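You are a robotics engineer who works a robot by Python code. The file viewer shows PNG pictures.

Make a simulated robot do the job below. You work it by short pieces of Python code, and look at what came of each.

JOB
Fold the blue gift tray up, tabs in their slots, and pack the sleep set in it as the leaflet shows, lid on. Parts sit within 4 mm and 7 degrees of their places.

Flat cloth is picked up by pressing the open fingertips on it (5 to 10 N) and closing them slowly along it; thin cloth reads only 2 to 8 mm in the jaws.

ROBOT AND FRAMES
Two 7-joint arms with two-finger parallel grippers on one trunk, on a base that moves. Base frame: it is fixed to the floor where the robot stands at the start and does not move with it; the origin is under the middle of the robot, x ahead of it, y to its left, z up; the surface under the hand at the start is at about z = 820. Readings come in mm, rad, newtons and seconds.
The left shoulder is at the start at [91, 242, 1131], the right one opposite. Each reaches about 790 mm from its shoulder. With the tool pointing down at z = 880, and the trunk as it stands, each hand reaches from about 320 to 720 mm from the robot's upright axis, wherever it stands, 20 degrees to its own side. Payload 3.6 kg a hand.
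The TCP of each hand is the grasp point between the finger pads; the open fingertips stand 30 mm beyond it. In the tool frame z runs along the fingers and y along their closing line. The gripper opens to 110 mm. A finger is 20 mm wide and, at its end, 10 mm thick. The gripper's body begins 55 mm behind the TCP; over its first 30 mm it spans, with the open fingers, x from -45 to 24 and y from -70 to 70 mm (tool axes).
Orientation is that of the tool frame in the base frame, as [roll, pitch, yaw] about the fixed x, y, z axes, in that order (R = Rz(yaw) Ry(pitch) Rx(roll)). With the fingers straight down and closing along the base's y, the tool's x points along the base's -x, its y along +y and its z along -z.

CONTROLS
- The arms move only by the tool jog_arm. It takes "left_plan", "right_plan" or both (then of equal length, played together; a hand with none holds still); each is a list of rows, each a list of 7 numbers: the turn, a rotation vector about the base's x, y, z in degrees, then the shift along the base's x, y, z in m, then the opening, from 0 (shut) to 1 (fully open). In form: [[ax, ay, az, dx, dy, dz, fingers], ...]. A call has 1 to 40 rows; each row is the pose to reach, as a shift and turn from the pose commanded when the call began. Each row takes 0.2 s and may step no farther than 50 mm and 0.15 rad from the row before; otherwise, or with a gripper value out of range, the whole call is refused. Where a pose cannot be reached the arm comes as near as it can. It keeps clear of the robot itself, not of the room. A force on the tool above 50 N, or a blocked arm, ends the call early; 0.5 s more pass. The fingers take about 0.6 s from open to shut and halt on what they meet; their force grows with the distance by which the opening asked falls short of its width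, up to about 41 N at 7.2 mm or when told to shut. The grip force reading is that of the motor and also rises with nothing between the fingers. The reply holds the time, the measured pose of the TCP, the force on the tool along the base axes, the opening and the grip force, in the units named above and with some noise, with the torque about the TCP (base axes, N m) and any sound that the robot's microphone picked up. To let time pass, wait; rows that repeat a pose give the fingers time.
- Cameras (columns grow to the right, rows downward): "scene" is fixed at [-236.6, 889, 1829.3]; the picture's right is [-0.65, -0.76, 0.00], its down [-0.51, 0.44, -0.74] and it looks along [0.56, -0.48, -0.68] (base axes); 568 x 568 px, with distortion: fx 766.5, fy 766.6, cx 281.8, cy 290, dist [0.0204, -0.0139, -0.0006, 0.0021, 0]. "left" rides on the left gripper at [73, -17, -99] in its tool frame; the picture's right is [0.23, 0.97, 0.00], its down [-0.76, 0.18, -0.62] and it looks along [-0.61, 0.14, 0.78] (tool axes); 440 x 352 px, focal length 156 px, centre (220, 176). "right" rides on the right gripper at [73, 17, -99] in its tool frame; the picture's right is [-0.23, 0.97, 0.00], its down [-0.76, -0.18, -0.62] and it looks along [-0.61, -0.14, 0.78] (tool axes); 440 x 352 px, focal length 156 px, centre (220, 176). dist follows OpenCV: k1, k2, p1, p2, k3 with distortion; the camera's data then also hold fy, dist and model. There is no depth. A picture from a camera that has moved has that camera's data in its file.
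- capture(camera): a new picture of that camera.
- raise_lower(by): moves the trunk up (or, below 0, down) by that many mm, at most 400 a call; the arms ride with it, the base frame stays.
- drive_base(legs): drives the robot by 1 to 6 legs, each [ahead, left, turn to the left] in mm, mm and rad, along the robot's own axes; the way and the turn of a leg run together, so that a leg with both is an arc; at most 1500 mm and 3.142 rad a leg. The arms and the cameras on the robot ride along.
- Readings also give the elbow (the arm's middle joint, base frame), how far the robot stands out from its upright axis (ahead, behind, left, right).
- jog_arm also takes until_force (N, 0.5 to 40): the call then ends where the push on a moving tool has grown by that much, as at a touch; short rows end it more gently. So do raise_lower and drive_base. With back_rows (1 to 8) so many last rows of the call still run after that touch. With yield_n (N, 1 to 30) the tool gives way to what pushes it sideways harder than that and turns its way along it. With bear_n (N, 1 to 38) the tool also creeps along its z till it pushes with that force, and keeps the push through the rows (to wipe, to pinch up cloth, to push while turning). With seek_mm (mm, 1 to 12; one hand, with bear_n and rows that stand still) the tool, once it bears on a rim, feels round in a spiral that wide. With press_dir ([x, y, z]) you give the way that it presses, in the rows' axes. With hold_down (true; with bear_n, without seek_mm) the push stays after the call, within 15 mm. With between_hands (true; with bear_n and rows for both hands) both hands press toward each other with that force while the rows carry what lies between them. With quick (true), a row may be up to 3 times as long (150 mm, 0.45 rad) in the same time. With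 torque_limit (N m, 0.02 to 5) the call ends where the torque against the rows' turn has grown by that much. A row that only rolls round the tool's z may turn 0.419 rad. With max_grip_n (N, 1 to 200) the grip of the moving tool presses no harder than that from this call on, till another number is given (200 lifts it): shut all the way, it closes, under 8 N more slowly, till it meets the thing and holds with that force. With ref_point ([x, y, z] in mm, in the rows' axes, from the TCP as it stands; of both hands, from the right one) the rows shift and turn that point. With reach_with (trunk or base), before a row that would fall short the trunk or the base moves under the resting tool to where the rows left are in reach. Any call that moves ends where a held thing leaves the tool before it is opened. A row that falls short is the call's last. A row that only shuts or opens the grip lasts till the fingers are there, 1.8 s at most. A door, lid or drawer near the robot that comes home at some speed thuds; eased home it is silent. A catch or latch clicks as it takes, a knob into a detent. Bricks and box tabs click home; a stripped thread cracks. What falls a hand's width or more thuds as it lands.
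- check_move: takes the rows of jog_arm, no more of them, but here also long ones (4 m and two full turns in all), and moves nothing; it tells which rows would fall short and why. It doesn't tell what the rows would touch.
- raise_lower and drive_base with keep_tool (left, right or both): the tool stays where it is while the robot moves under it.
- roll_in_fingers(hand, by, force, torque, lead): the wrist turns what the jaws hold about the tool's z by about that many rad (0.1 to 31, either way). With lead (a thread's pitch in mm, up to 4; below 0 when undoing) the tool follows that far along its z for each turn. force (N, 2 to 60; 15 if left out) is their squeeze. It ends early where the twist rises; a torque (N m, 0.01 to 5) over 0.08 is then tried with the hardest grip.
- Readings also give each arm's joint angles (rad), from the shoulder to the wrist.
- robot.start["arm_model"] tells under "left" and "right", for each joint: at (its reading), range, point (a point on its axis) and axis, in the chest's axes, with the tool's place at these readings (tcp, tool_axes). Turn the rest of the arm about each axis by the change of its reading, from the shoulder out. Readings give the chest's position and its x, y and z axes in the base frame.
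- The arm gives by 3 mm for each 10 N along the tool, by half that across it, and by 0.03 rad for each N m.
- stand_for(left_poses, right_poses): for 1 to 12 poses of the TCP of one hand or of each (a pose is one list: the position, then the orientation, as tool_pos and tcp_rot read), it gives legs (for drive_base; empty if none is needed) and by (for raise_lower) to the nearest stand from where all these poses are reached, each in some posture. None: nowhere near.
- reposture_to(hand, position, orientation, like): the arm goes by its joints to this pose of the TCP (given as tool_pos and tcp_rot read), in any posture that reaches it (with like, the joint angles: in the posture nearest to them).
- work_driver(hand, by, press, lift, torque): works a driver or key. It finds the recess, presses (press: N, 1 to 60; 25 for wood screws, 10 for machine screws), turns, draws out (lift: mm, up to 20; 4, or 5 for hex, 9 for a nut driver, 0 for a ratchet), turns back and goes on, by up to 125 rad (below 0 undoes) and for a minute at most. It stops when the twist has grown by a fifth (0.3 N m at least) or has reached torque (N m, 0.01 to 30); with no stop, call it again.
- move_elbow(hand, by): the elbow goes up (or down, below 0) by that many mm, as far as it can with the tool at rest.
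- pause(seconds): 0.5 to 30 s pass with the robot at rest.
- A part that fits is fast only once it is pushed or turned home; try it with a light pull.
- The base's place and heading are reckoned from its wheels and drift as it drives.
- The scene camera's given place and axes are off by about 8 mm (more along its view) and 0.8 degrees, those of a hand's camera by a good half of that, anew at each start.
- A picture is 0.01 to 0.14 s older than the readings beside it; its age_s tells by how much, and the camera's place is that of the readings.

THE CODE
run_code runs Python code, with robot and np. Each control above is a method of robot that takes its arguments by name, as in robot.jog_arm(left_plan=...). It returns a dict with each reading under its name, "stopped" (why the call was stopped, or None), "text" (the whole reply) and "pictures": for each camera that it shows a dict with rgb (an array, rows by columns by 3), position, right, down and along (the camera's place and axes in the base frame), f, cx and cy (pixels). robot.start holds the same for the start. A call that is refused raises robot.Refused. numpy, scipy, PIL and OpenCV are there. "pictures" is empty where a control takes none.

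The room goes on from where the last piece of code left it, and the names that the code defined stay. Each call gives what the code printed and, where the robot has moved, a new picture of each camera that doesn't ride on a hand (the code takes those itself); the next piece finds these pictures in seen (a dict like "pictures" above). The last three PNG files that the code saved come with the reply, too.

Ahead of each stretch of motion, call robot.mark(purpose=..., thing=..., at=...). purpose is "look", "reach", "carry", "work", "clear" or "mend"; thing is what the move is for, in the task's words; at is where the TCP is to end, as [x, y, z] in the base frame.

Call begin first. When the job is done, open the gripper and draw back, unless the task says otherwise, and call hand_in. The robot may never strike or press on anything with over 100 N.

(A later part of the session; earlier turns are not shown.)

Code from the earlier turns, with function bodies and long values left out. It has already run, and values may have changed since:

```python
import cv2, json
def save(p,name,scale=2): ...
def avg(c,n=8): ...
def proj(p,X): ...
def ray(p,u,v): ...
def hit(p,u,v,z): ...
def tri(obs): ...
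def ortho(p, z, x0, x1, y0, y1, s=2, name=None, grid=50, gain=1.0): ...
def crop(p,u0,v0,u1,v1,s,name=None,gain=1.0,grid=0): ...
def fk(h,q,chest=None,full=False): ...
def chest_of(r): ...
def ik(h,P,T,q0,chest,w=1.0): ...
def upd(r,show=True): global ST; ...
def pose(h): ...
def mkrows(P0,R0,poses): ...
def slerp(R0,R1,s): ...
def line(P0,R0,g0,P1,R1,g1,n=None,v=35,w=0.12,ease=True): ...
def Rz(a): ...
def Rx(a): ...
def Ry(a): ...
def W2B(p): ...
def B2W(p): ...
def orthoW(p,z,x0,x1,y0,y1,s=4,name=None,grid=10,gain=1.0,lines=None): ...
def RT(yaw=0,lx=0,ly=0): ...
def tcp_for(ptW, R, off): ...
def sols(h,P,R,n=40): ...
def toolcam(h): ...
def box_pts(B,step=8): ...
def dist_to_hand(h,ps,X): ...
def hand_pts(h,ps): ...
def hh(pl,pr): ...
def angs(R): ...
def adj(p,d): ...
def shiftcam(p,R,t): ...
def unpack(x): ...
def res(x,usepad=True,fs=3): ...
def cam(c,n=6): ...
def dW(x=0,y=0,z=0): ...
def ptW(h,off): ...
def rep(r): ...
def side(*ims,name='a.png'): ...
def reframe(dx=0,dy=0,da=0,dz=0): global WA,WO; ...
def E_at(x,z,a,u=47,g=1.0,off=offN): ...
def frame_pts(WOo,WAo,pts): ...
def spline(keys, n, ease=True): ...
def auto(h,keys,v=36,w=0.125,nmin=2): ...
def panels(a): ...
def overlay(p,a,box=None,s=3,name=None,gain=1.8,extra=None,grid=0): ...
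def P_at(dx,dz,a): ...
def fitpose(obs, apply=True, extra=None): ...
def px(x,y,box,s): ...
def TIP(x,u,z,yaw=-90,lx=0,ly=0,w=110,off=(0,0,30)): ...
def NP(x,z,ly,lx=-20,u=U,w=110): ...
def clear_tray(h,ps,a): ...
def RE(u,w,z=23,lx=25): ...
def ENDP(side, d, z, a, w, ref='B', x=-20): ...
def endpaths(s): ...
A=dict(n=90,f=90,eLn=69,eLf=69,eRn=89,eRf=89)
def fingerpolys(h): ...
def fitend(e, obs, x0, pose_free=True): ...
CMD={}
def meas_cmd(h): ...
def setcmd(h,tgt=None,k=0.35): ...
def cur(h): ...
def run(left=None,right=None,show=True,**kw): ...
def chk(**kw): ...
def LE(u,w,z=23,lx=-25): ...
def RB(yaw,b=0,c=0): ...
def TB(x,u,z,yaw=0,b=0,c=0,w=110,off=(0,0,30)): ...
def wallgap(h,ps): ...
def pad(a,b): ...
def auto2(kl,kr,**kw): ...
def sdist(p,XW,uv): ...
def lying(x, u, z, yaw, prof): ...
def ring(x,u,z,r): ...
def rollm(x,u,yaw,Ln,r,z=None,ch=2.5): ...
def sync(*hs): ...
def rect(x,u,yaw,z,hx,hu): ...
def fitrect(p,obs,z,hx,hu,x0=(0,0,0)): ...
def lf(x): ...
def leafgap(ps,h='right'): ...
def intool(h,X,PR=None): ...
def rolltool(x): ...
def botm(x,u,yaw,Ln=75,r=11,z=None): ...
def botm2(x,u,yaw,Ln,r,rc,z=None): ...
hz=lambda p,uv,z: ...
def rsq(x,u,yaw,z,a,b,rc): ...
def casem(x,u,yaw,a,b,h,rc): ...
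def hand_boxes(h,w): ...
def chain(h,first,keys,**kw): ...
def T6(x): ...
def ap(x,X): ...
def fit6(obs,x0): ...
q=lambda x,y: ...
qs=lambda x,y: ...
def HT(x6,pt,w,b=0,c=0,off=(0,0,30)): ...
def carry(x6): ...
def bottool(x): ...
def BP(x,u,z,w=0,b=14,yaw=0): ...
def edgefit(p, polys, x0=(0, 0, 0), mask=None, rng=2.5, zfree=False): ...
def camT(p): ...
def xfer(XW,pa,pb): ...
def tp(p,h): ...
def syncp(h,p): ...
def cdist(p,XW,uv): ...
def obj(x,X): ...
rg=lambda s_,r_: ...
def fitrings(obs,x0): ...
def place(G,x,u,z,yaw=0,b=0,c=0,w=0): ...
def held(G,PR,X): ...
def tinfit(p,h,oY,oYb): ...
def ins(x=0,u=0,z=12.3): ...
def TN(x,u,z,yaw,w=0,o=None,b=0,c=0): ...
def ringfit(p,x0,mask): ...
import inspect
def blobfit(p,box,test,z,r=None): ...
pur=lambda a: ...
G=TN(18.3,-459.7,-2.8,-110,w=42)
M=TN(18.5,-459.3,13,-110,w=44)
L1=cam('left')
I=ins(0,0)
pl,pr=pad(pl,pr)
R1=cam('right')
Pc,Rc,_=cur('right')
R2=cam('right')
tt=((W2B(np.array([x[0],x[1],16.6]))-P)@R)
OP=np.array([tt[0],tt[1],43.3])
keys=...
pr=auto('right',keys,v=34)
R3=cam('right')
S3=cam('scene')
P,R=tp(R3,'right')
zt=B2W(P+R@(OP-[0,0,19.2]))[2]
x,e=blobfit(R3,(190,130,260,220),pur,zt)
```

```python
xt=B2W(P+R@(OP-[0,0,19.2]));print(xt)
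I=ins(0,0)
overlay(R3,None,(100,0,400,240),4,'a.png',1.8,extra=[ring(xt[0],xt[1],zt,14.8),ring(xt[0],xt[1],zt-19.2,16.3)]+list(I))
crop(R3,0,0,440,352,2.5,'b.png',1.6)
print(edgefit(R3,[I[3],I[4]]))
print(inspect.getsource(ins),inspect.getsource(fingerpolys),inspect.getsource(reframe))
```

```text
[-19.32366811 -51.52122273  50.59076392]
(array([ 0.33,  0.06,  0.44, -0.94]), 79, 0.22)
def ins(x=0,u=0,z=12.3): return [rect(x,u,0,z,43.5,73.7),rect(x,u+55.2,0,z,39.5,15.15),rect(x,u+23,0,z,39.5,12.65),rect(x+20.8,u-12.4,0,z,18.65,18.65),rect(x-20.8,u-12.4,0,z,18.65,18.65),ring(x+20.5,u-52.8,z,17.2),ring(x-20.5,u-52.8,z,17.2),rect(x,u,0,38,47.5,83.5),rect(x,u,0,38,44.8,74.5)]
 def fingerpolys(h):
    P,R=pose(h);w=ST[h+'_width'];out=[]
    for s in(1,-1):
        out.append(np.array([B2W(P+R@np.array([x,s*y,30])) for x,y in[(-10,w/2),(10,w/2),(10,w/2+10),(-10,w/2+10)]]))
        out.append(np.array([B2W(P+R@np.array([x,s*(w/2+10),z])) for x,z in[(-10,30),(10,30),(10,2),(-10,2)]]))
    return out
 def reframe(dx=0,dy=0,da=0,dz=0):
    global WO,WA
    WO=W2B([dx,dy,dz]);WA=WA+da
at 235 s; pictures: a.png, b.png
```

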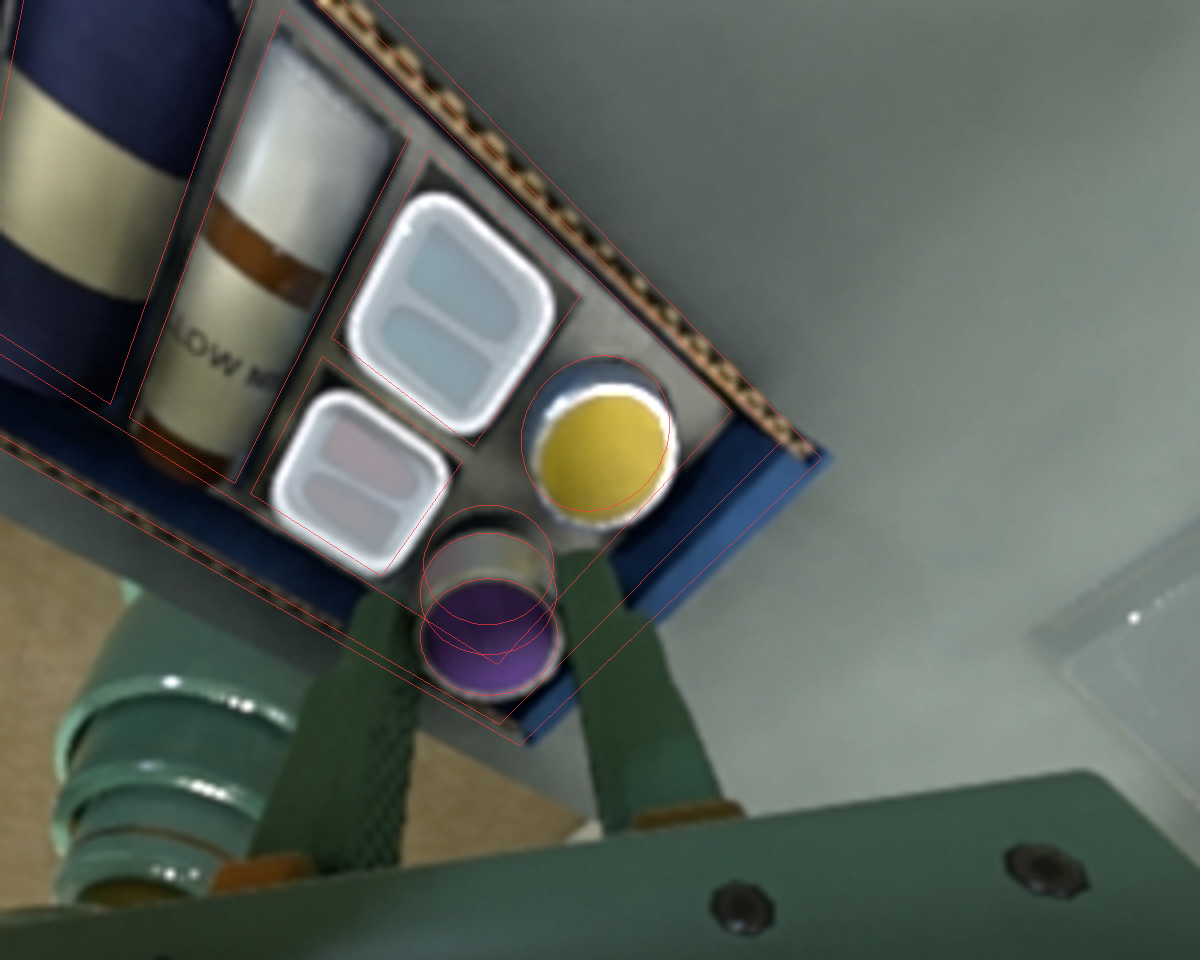

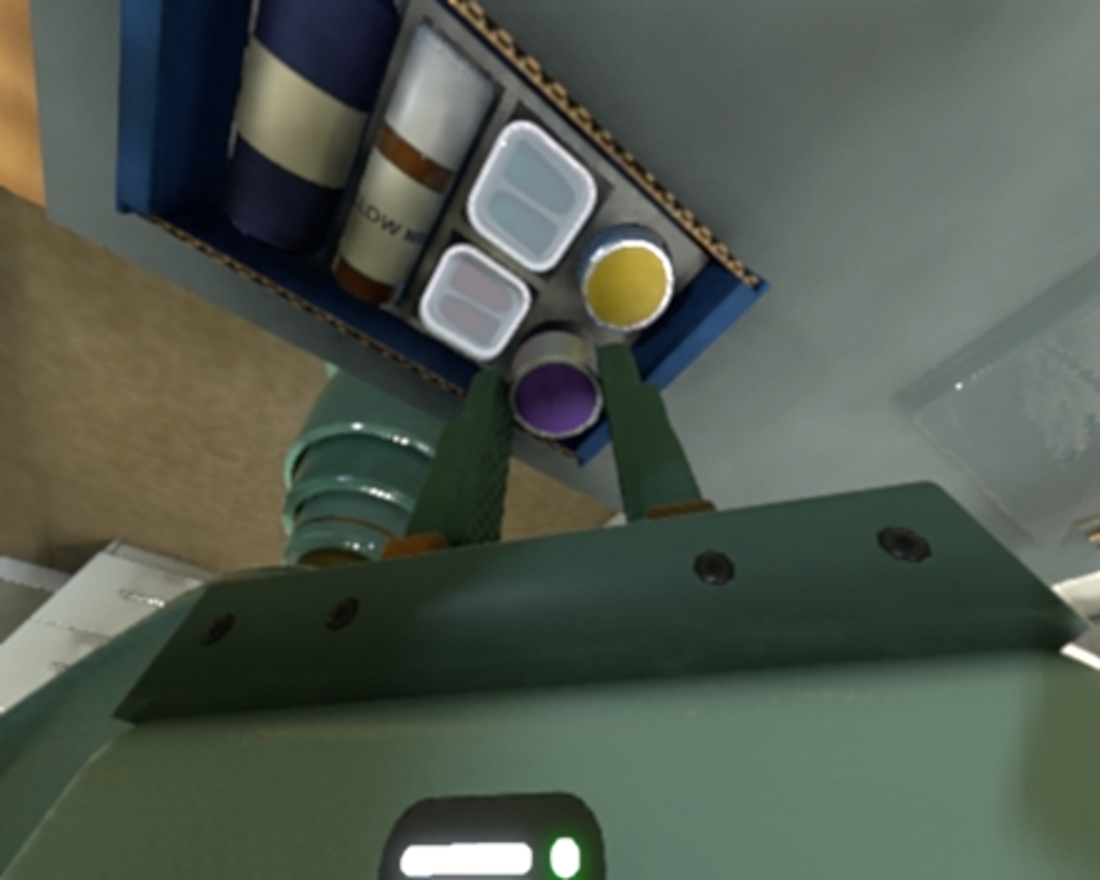

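```python
OP=np.array([-3.9,0.1,43.3])
syncp('right',R3)
def fcorn(p,w):
    P,R=p[:2];return np.array([B2W(P+R@np.array([x,s*y,30])) for s in(1,-1) for x,y in[(-10,w/2),(10,w/2),(10,w/2+10),(-10,w/2+10)]])
for yaw in(-128,-130,-132,-135):
  for w in(31.7,36):
    c=fcorn(TN(-20.2,-52.7,9,yaw,o=OP),w);print(yaw,w,'minX',c[:,0].min().round(1),'minU',c[:,1].min().round(1), 'dist to yellow ctr',np.hypot(c[:,0]-20.5,c[:,1]+52.8).min().round(1))
print(edgefit(R3,[I[3],I[4],I[2],I[5]]))
```

```text
-128 31.7 minX -44.4 minU -73.4 dist to yellow ctr 12.8
-128 36 minX -46.1 minU -74.7 dist to yellow ctr 11.9
-130 31.7 minX -44.0 minU -73.9 dist to yellow ctr 13.4
-130 36 minX -45.6 minU -75.3 dist to yellow ctr 12.6
-132 31.7 minX -43.6 minU -74.5 dist to yellow ctr 14.0
-132 36 minX -45.2 minU -75.9 dist to yellow ctr 13.5
-135 31.7 minX -42.9 minU -75.2 dist to yellow ctr 15.1
-135 36 minX -44.4 minU -76.7 dist to yellow ctr 14.8
(array([-1.16, -0.88,  1.16,  0.33]), 162, 0.45)
at 235 s; pictures: none, as the robot has not moved
```

```python
T1=TN(-19.3,-51.5,15.5,-130,o=OP)
robot.mark(purpose='carry',thing='purple tin',at=T1[0].tolist())
r=run(right=auto('right',[T1],v=6),until_force=3)
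R4=cam('right')
P,R=tp(R4,'right');xt=B2W(P+R@OP);print('tin bottom',xt.round(1))
overlay(R4,None,(140,40,320,220),6,'a.png',2.0,extra=[ring(xt[0],xt[1],xt[2]+19.2,14.8),ring(xt[0],xt[1],xt[2],16.3)]+list(I))
crop(R4,170,90,290,200,9,'b.png',2.2)
print(edgefit(R4,[I[3],I[4]]))
```

```text
t 236.2 stopped:  {}
  left tipW [-19.4, 198.7, 92.3] ang [-50.0, 0.1, -0.0] F_W [-0.2, 0.7, 0.0] w 36.7 0.0 q [1.53, 0.82, -1.2, 1.76, 2.25, -2.25, 0.8]
  right tipW [-15.0, -48.9, 29.3] ang [-130.1, 0.2, 0.0] F_W [0.3, 0.2, -0.3] w 31.7 11.7 q [1.79, 0.16, -1.75, 1.43, -2.03, 1.67, -0.07]
tin bottom [-18.8 -51.2  16. ]
(array([ 1.49, -0.67, -1.78, -0.79]), 81, 0.41)
at 236 s; pictures: scene, a.png, b.png
```

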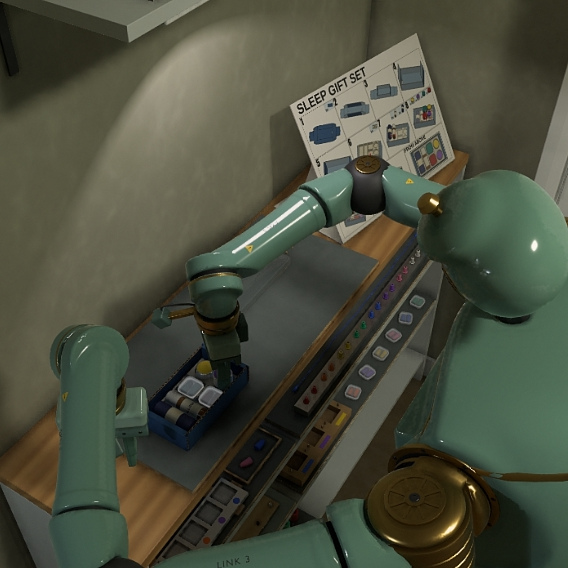

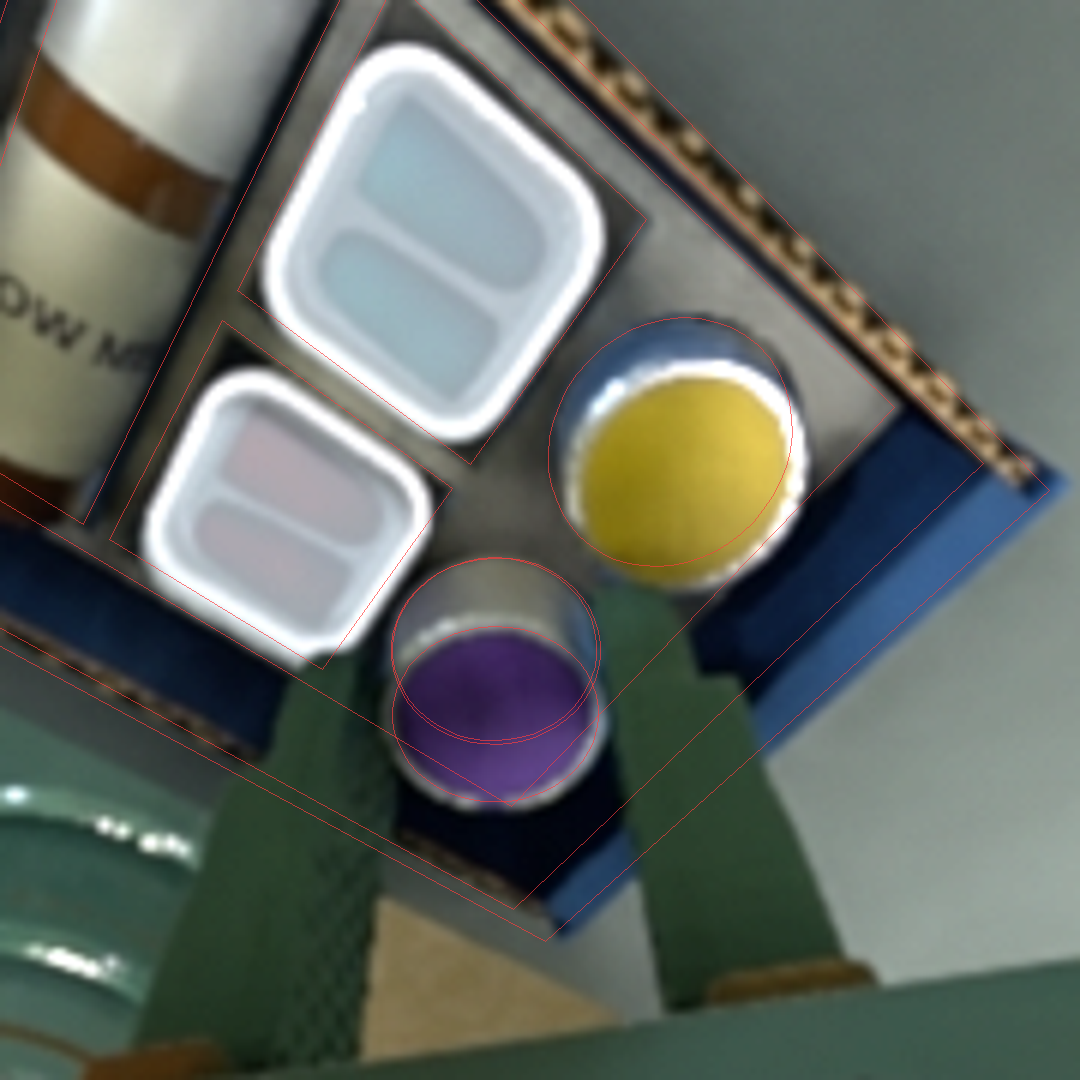

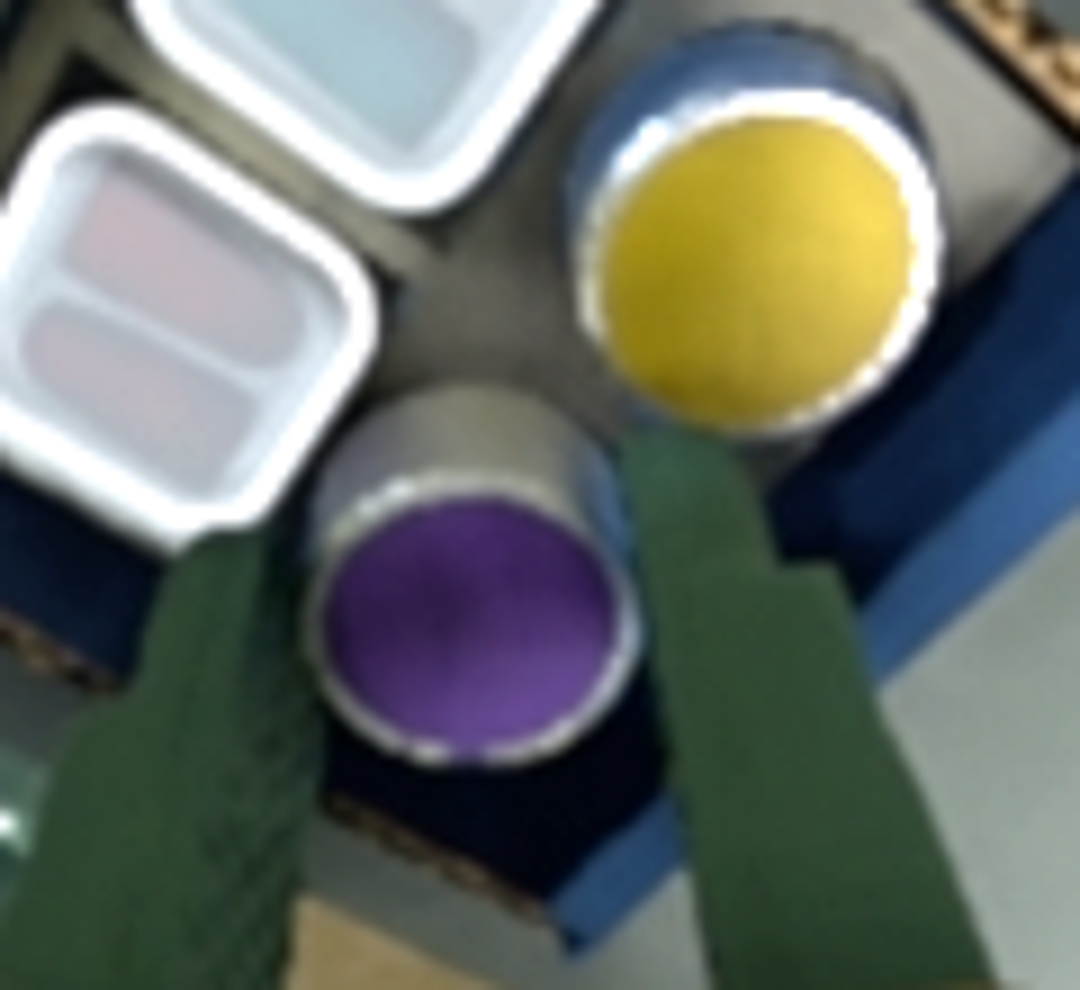

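```python
I2=ins(1.0,-0.8)
overlay(R4,None,(140,40,320,220),6,'a.png',2.0,extra=[ring(xt[0],xt[1],xt[2]+19.2,14.8),ring(xt[0],xt[1],xt[2],16.3),ring(21.5,-53.6,22.2,14.6)]+list(I2))
yel=lambda a:(a[...,0]-a[...,2]>35)&(a[...,1]-a[...,2]>25)
print(blobfit(R4,(228,95,278,142),yel,22.2), blobfit(R3,(228,90,272,135),yel,22.2))
```

```text
(array([ 20.01, -54.18,  13.5 ]), np.float64(0.19)) (array([ 19.58, -54.67,  13.53]), np.float64(0.16))
at 236 s; pictures: a.png
```

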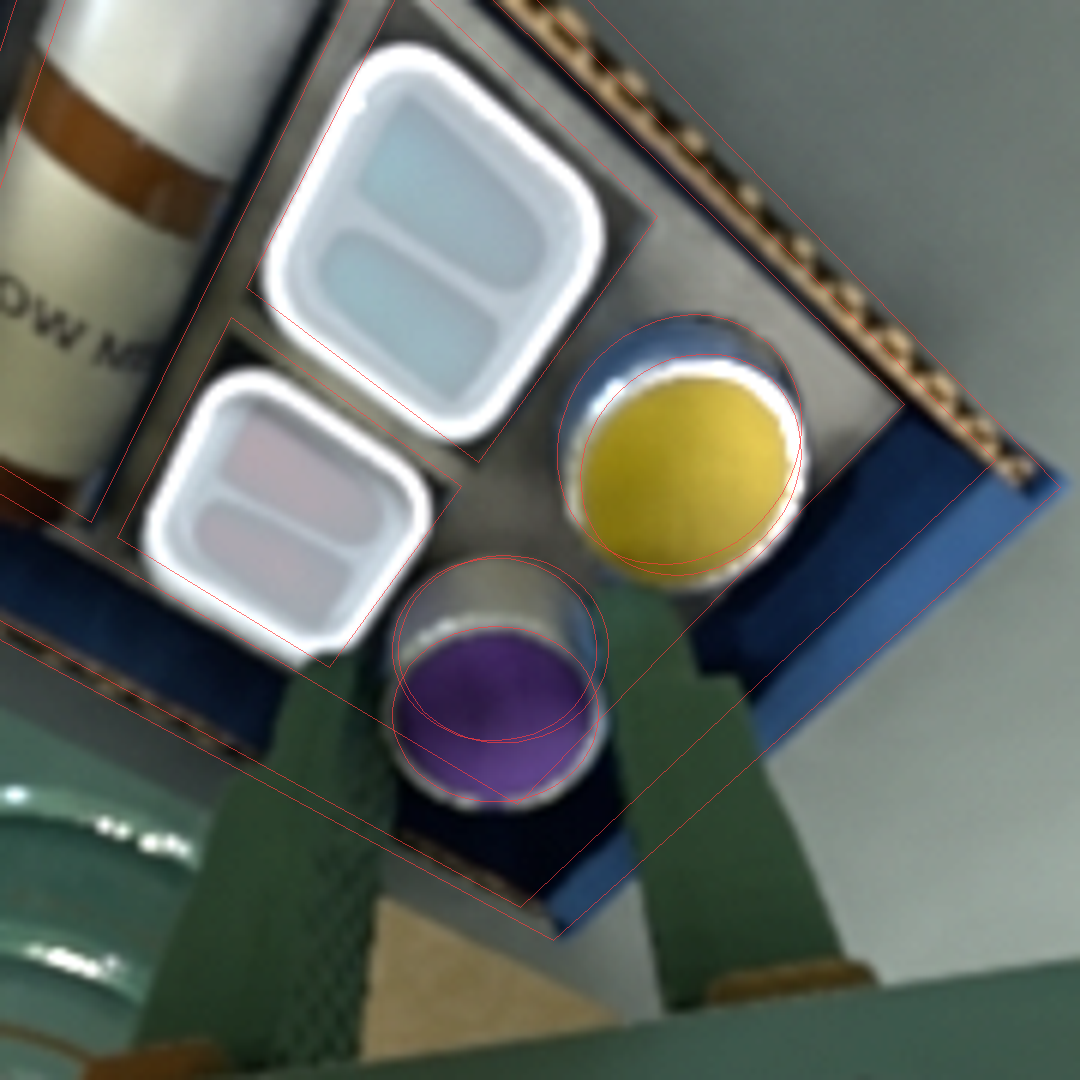

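```python
syncp('right',R4)
ks=[TN(-19.5,-52.9,z,-130,o=OP) for z in(14.8,13,11,9.3)]
robot.mark(purpose='carry',thing='purple tin',at=ks[-1][0].tolist())
r=run(right=ks,until_force=2.5)
R5=cam('right')
P,R=tp(R5,'right');xt=B2W(P+R@OP);print('tin bottom',xt.round(1))
overlay(R5,None,(140,40,320,220),6,'a.png',2.0,extra=[ring(xt[0],xt[1],xt[2]+19.2,14.8),ring(xt[0],xt[1],xt[2],16.3)]+list(I))
crop(R5,170,90,290,200,9,'b.png',2.2)
```

```text
t 237.4 stopped: stopped in row 4 (right hand): the force on the tool changed by as much as was asked; the  {}
  left tipW [-19.6, 198.6, 92.2] ang [-50.0, 0.0, 0.1] F_W [0.1, -0.2, 0.2] w 36.7 0.0 q [1.53, 0.82, -1.2, 1.76, 2.25, -2.25, 0.8]
  right tipW [-14.8, -51.3, 25.1] ang [-130.2, 0.2, 0.0] F_W [-0.4, -0.3, -0.9] w 31.7 11.7 q [1.78, 0.16, -1.76, 1.43, -2.03, 1.66, -0.07]
tin bottom [-19.2 -53.3  13.4]
at 237 s; pictures: scene, a.png, b.png
```

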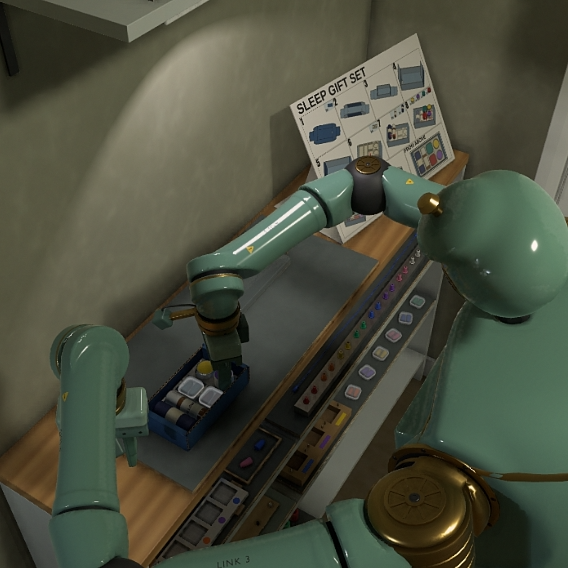

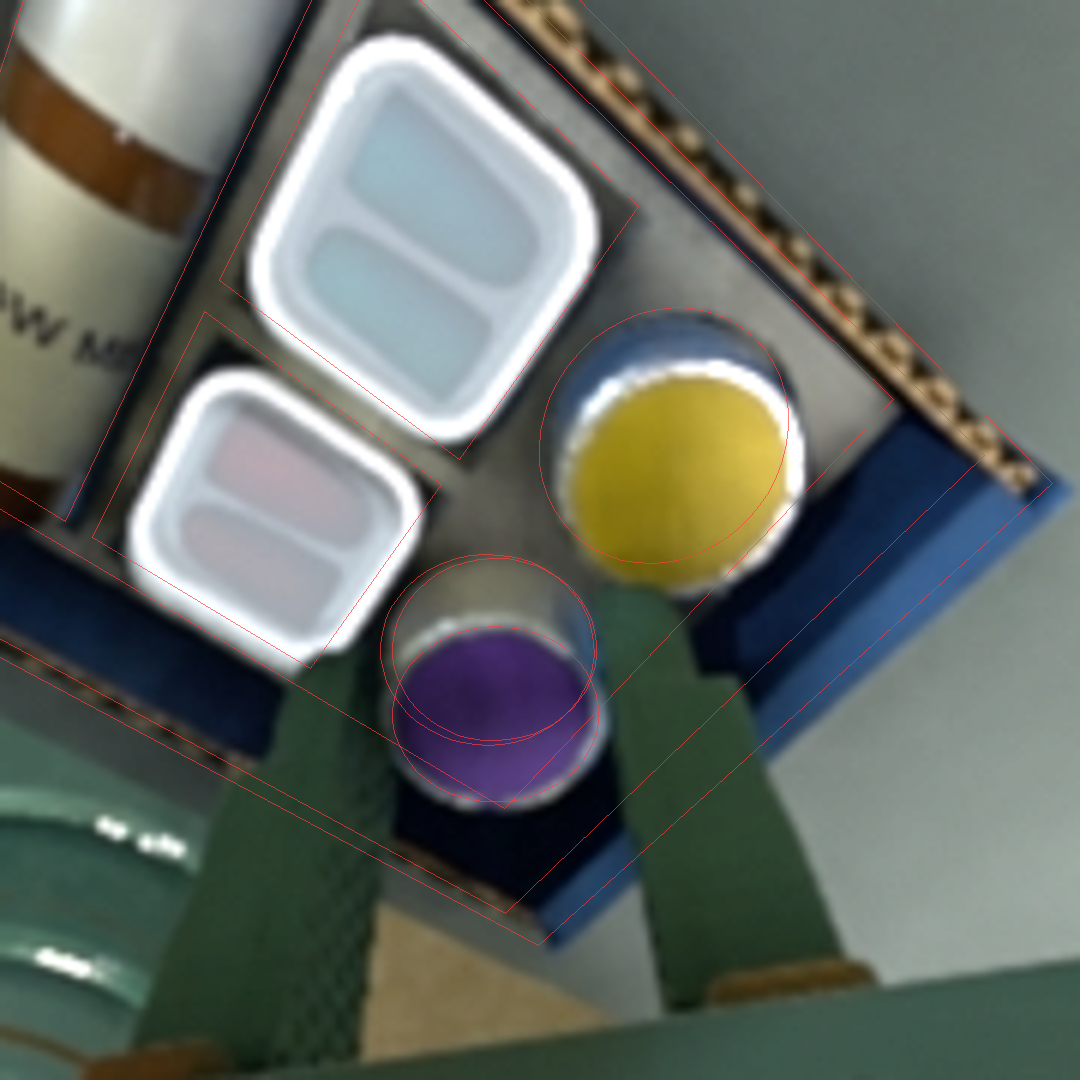

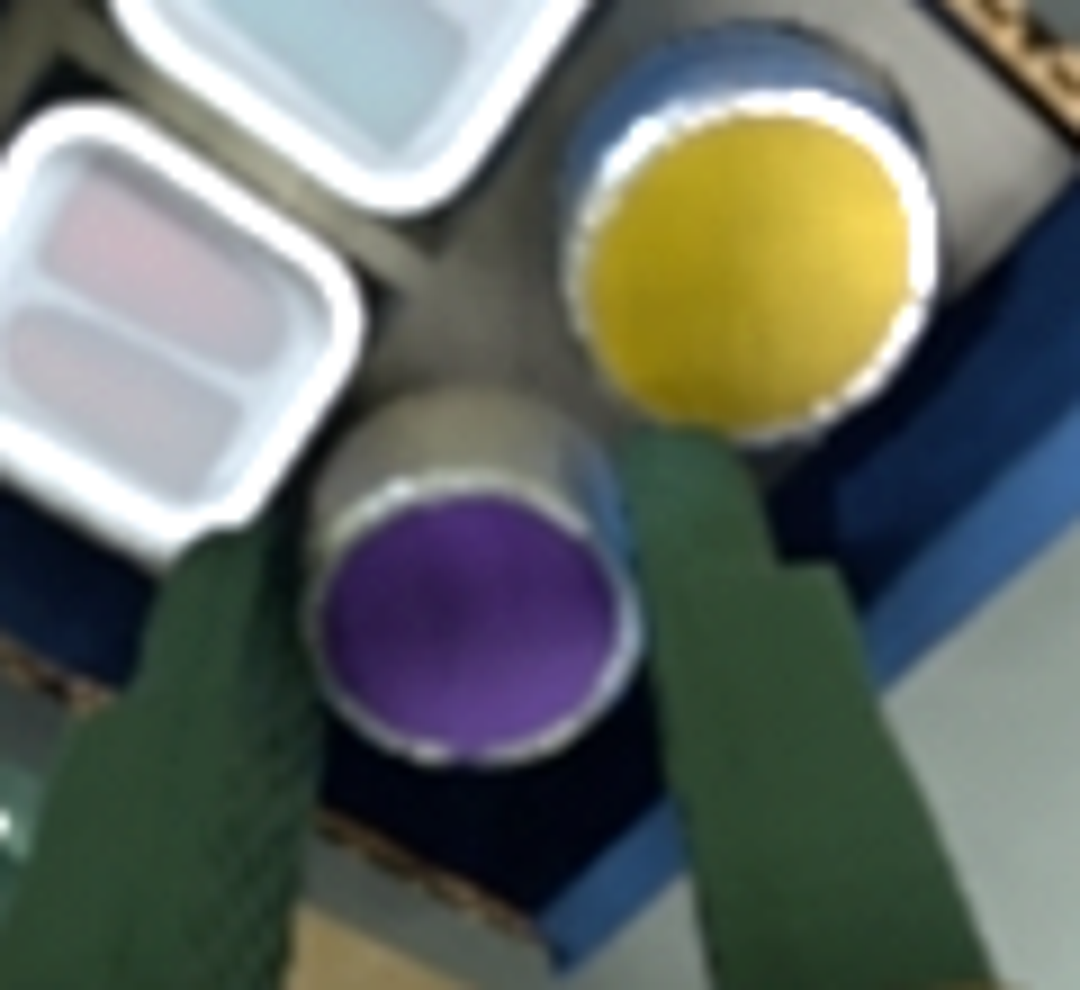

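```python
print(r['text'][:1500])
for p in(R3,R4,R5): print(blobfit(p,(225,90,280,143),yel,22.2), B2W(tp(p,'right')[0]).round(1))
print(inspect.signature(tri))
def blobuv(p,box,test):
    u0,v0,u1,v1=box;s=6
    a=np.asarray(crop(p,*box,s)).astype(float)
    m=test(a).astype(np.uint8)
    cs,_=cv2.findContours(m,cv2.RETR_EXTERNAL,cv2.CHAIN_APPROX_NONE);c=max(cs,key=len)[:,0,:]
    return np.c_[(c[:,0]+.5)/s-.5+u0,(c[:,1]+.5)/s-.5+v0]
for z in(20,22,24,26):
    print(z,blobfit(R5,(225,90,280,143),yel,z)[0],blobfit(R3,(225,90,280,143),yel,z)[0],blobfit(L1,(200,128,240,165),yel,z)[0])
overlay(R5,None,(130,20,330,220),5,'a.png',2.0,extra=[ring(xt[0],xt[1],xt[2],16.3)]+list(ins(0.5,-1.4)))
```

```text
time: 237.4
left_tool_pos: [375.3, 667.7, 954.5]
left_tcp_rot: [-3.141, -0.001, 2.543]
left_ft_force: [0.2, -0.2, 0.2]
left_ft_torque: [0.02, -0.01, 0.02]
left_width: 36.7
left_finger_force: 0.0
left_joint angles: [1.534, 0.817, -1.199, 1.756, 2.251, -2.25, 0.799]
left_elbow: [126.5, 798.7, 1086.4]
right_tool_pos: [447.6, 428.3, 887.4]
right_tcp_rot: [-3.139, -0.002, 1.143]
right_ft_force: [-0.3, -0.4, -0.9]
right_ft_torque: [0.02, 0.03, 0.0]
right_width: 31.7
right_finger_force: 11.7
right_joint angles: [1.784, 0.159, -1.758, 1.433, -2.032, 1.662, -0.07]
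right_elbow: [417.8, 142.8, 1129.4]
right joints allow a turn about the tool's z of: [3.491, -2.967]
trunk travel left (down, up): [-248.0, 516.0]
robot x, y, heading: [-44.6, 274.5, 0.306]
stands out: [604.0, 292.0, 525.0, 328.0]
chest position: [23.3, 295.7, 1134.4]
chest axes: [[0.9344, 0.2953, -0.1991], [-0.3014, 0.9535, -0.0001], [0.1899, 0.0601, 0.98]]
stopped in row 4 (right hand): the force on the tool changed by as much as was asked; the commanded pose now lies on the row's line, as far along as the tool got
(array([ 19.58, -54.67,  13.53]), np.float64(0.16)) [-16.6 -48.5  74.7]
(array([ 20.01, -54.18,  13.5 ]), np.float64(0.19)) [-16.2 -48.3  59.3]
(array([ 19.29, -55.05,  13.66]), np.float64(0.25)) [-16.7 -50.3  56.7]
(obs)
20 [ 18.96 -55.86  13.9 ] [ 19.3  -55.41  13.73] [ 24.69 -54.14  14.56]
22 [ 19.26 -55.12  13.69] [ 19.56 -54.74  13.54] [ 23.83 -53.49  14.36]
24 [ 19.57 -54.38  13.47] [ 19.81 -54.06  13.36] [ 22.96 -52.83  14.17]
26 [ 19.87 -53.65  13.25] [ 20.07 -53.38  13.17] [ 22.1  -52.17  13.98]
at 237 s; pictures: a.png
```

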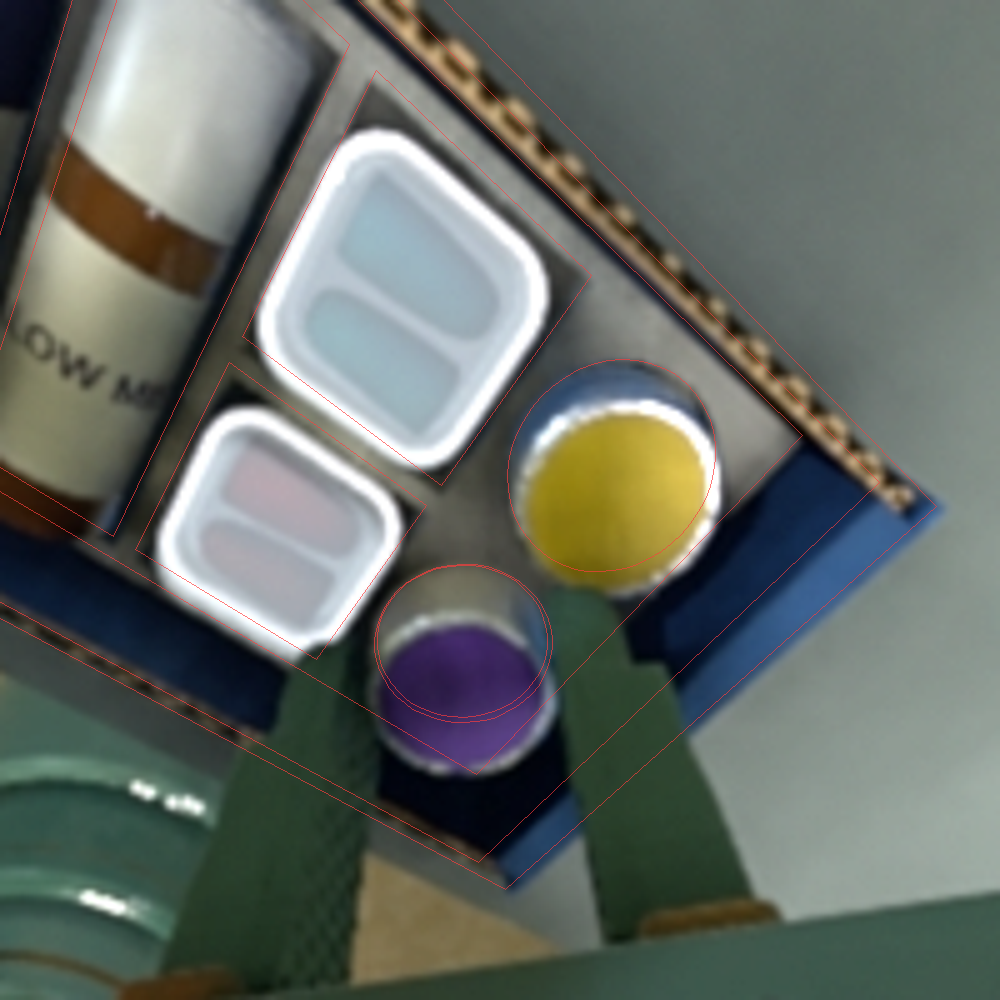

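```python
ex=[ring(21.0,-54.2,12.3,17.2)]+[ring(21.0,-54.2,z,16.3) for z in(22,27)]
overlay(R5,None,(215,80,290,155),13,'a.png',1.5,extra=ex)
I3=ins(0,0)
print(edgefit(L1,[I3[6]]),edgefit(L1,[I3[3],I3[4],I3[6]]))
ex=[ring(22.2,-53.6,12.3,17.2),ring(-18.8,-53.6,12.3,17.2)]+[ring(22.2,-53.6,z,16.3) for z in(22,27)]
overlay(L1,None,(165,80,255,175),11,'b.png',1.5,extra=ex)
S4=cam('scene');crop(S3,170,340,260,430,11,'c.png',1.3)
```

```text
(array([ 2.62, -0.38, -0.  ,  0.09]), 27, 0.07) (array([ 2.05, -0.21,  0.56,  0.17]), 106, 0.37)
at 237 s; pictures: a.png, b.png, c.png
```

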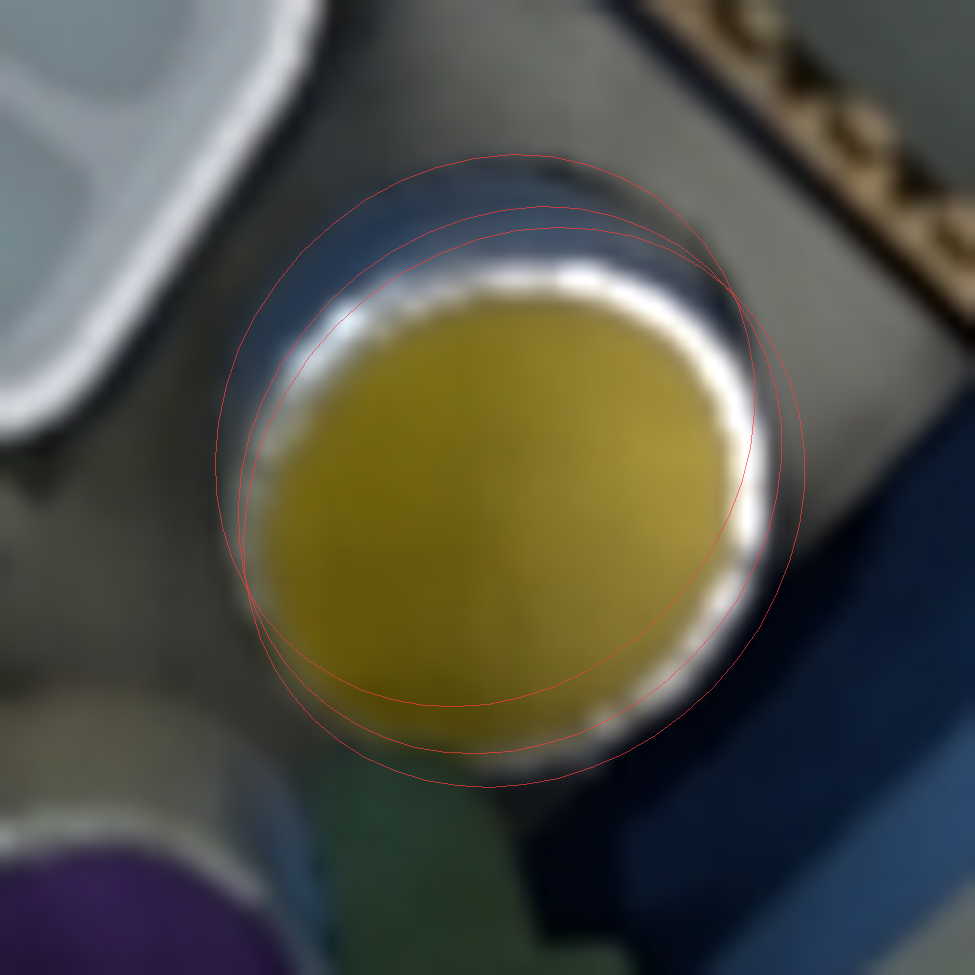

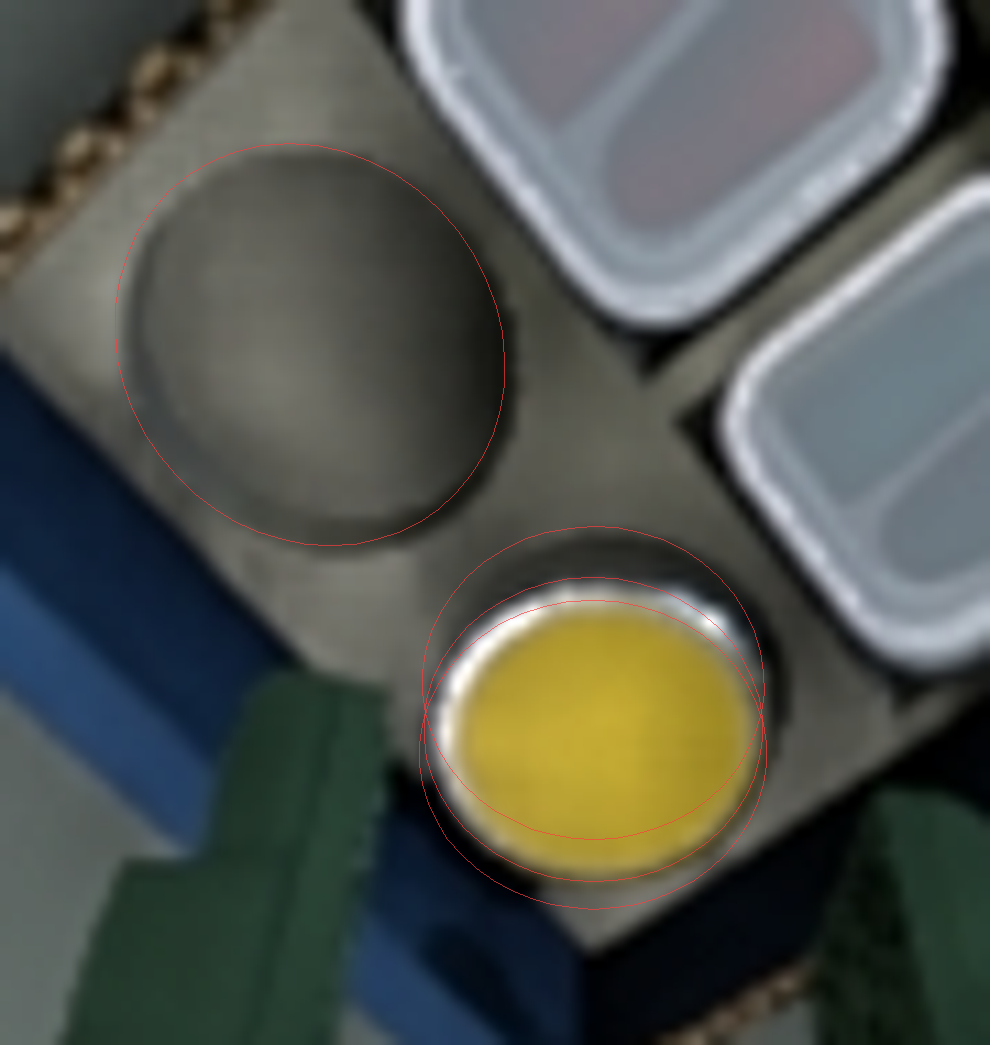

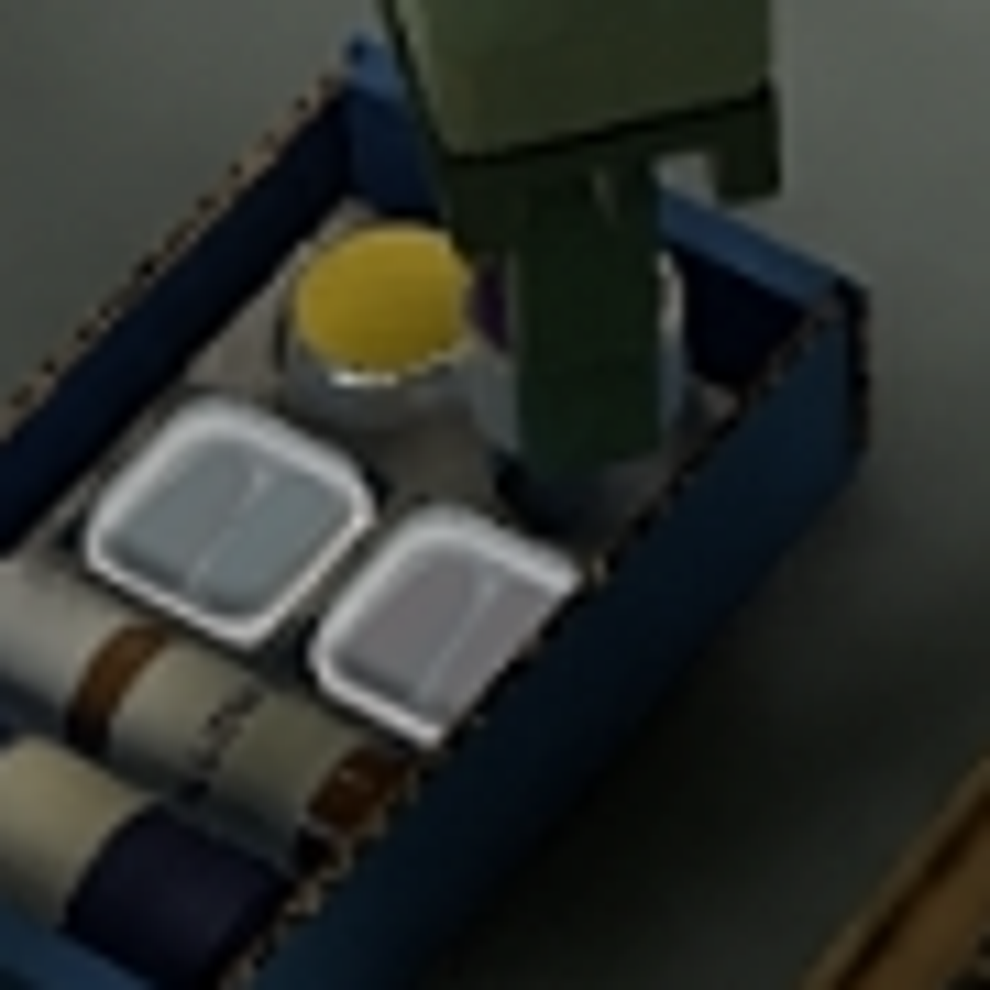

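```python
crop(R5,195,100,255,160,18,'a.png',3.0,grid=5)
crop(R4,195,100,255,160,18,'b.png',3.0,grid=5)
crop(R3,195,95,255,155,18,'c.png',3.0,grid=5)
for uv in[(214.5,121.2),(218.4,118.2)]: print(hz(R5,uv,12.3))
```

```text
[-2.2, -32.5, 12.3]
[1.9, -33.7, 12.3]
at 237 s; pictures: a.png, b.png, c.png
```

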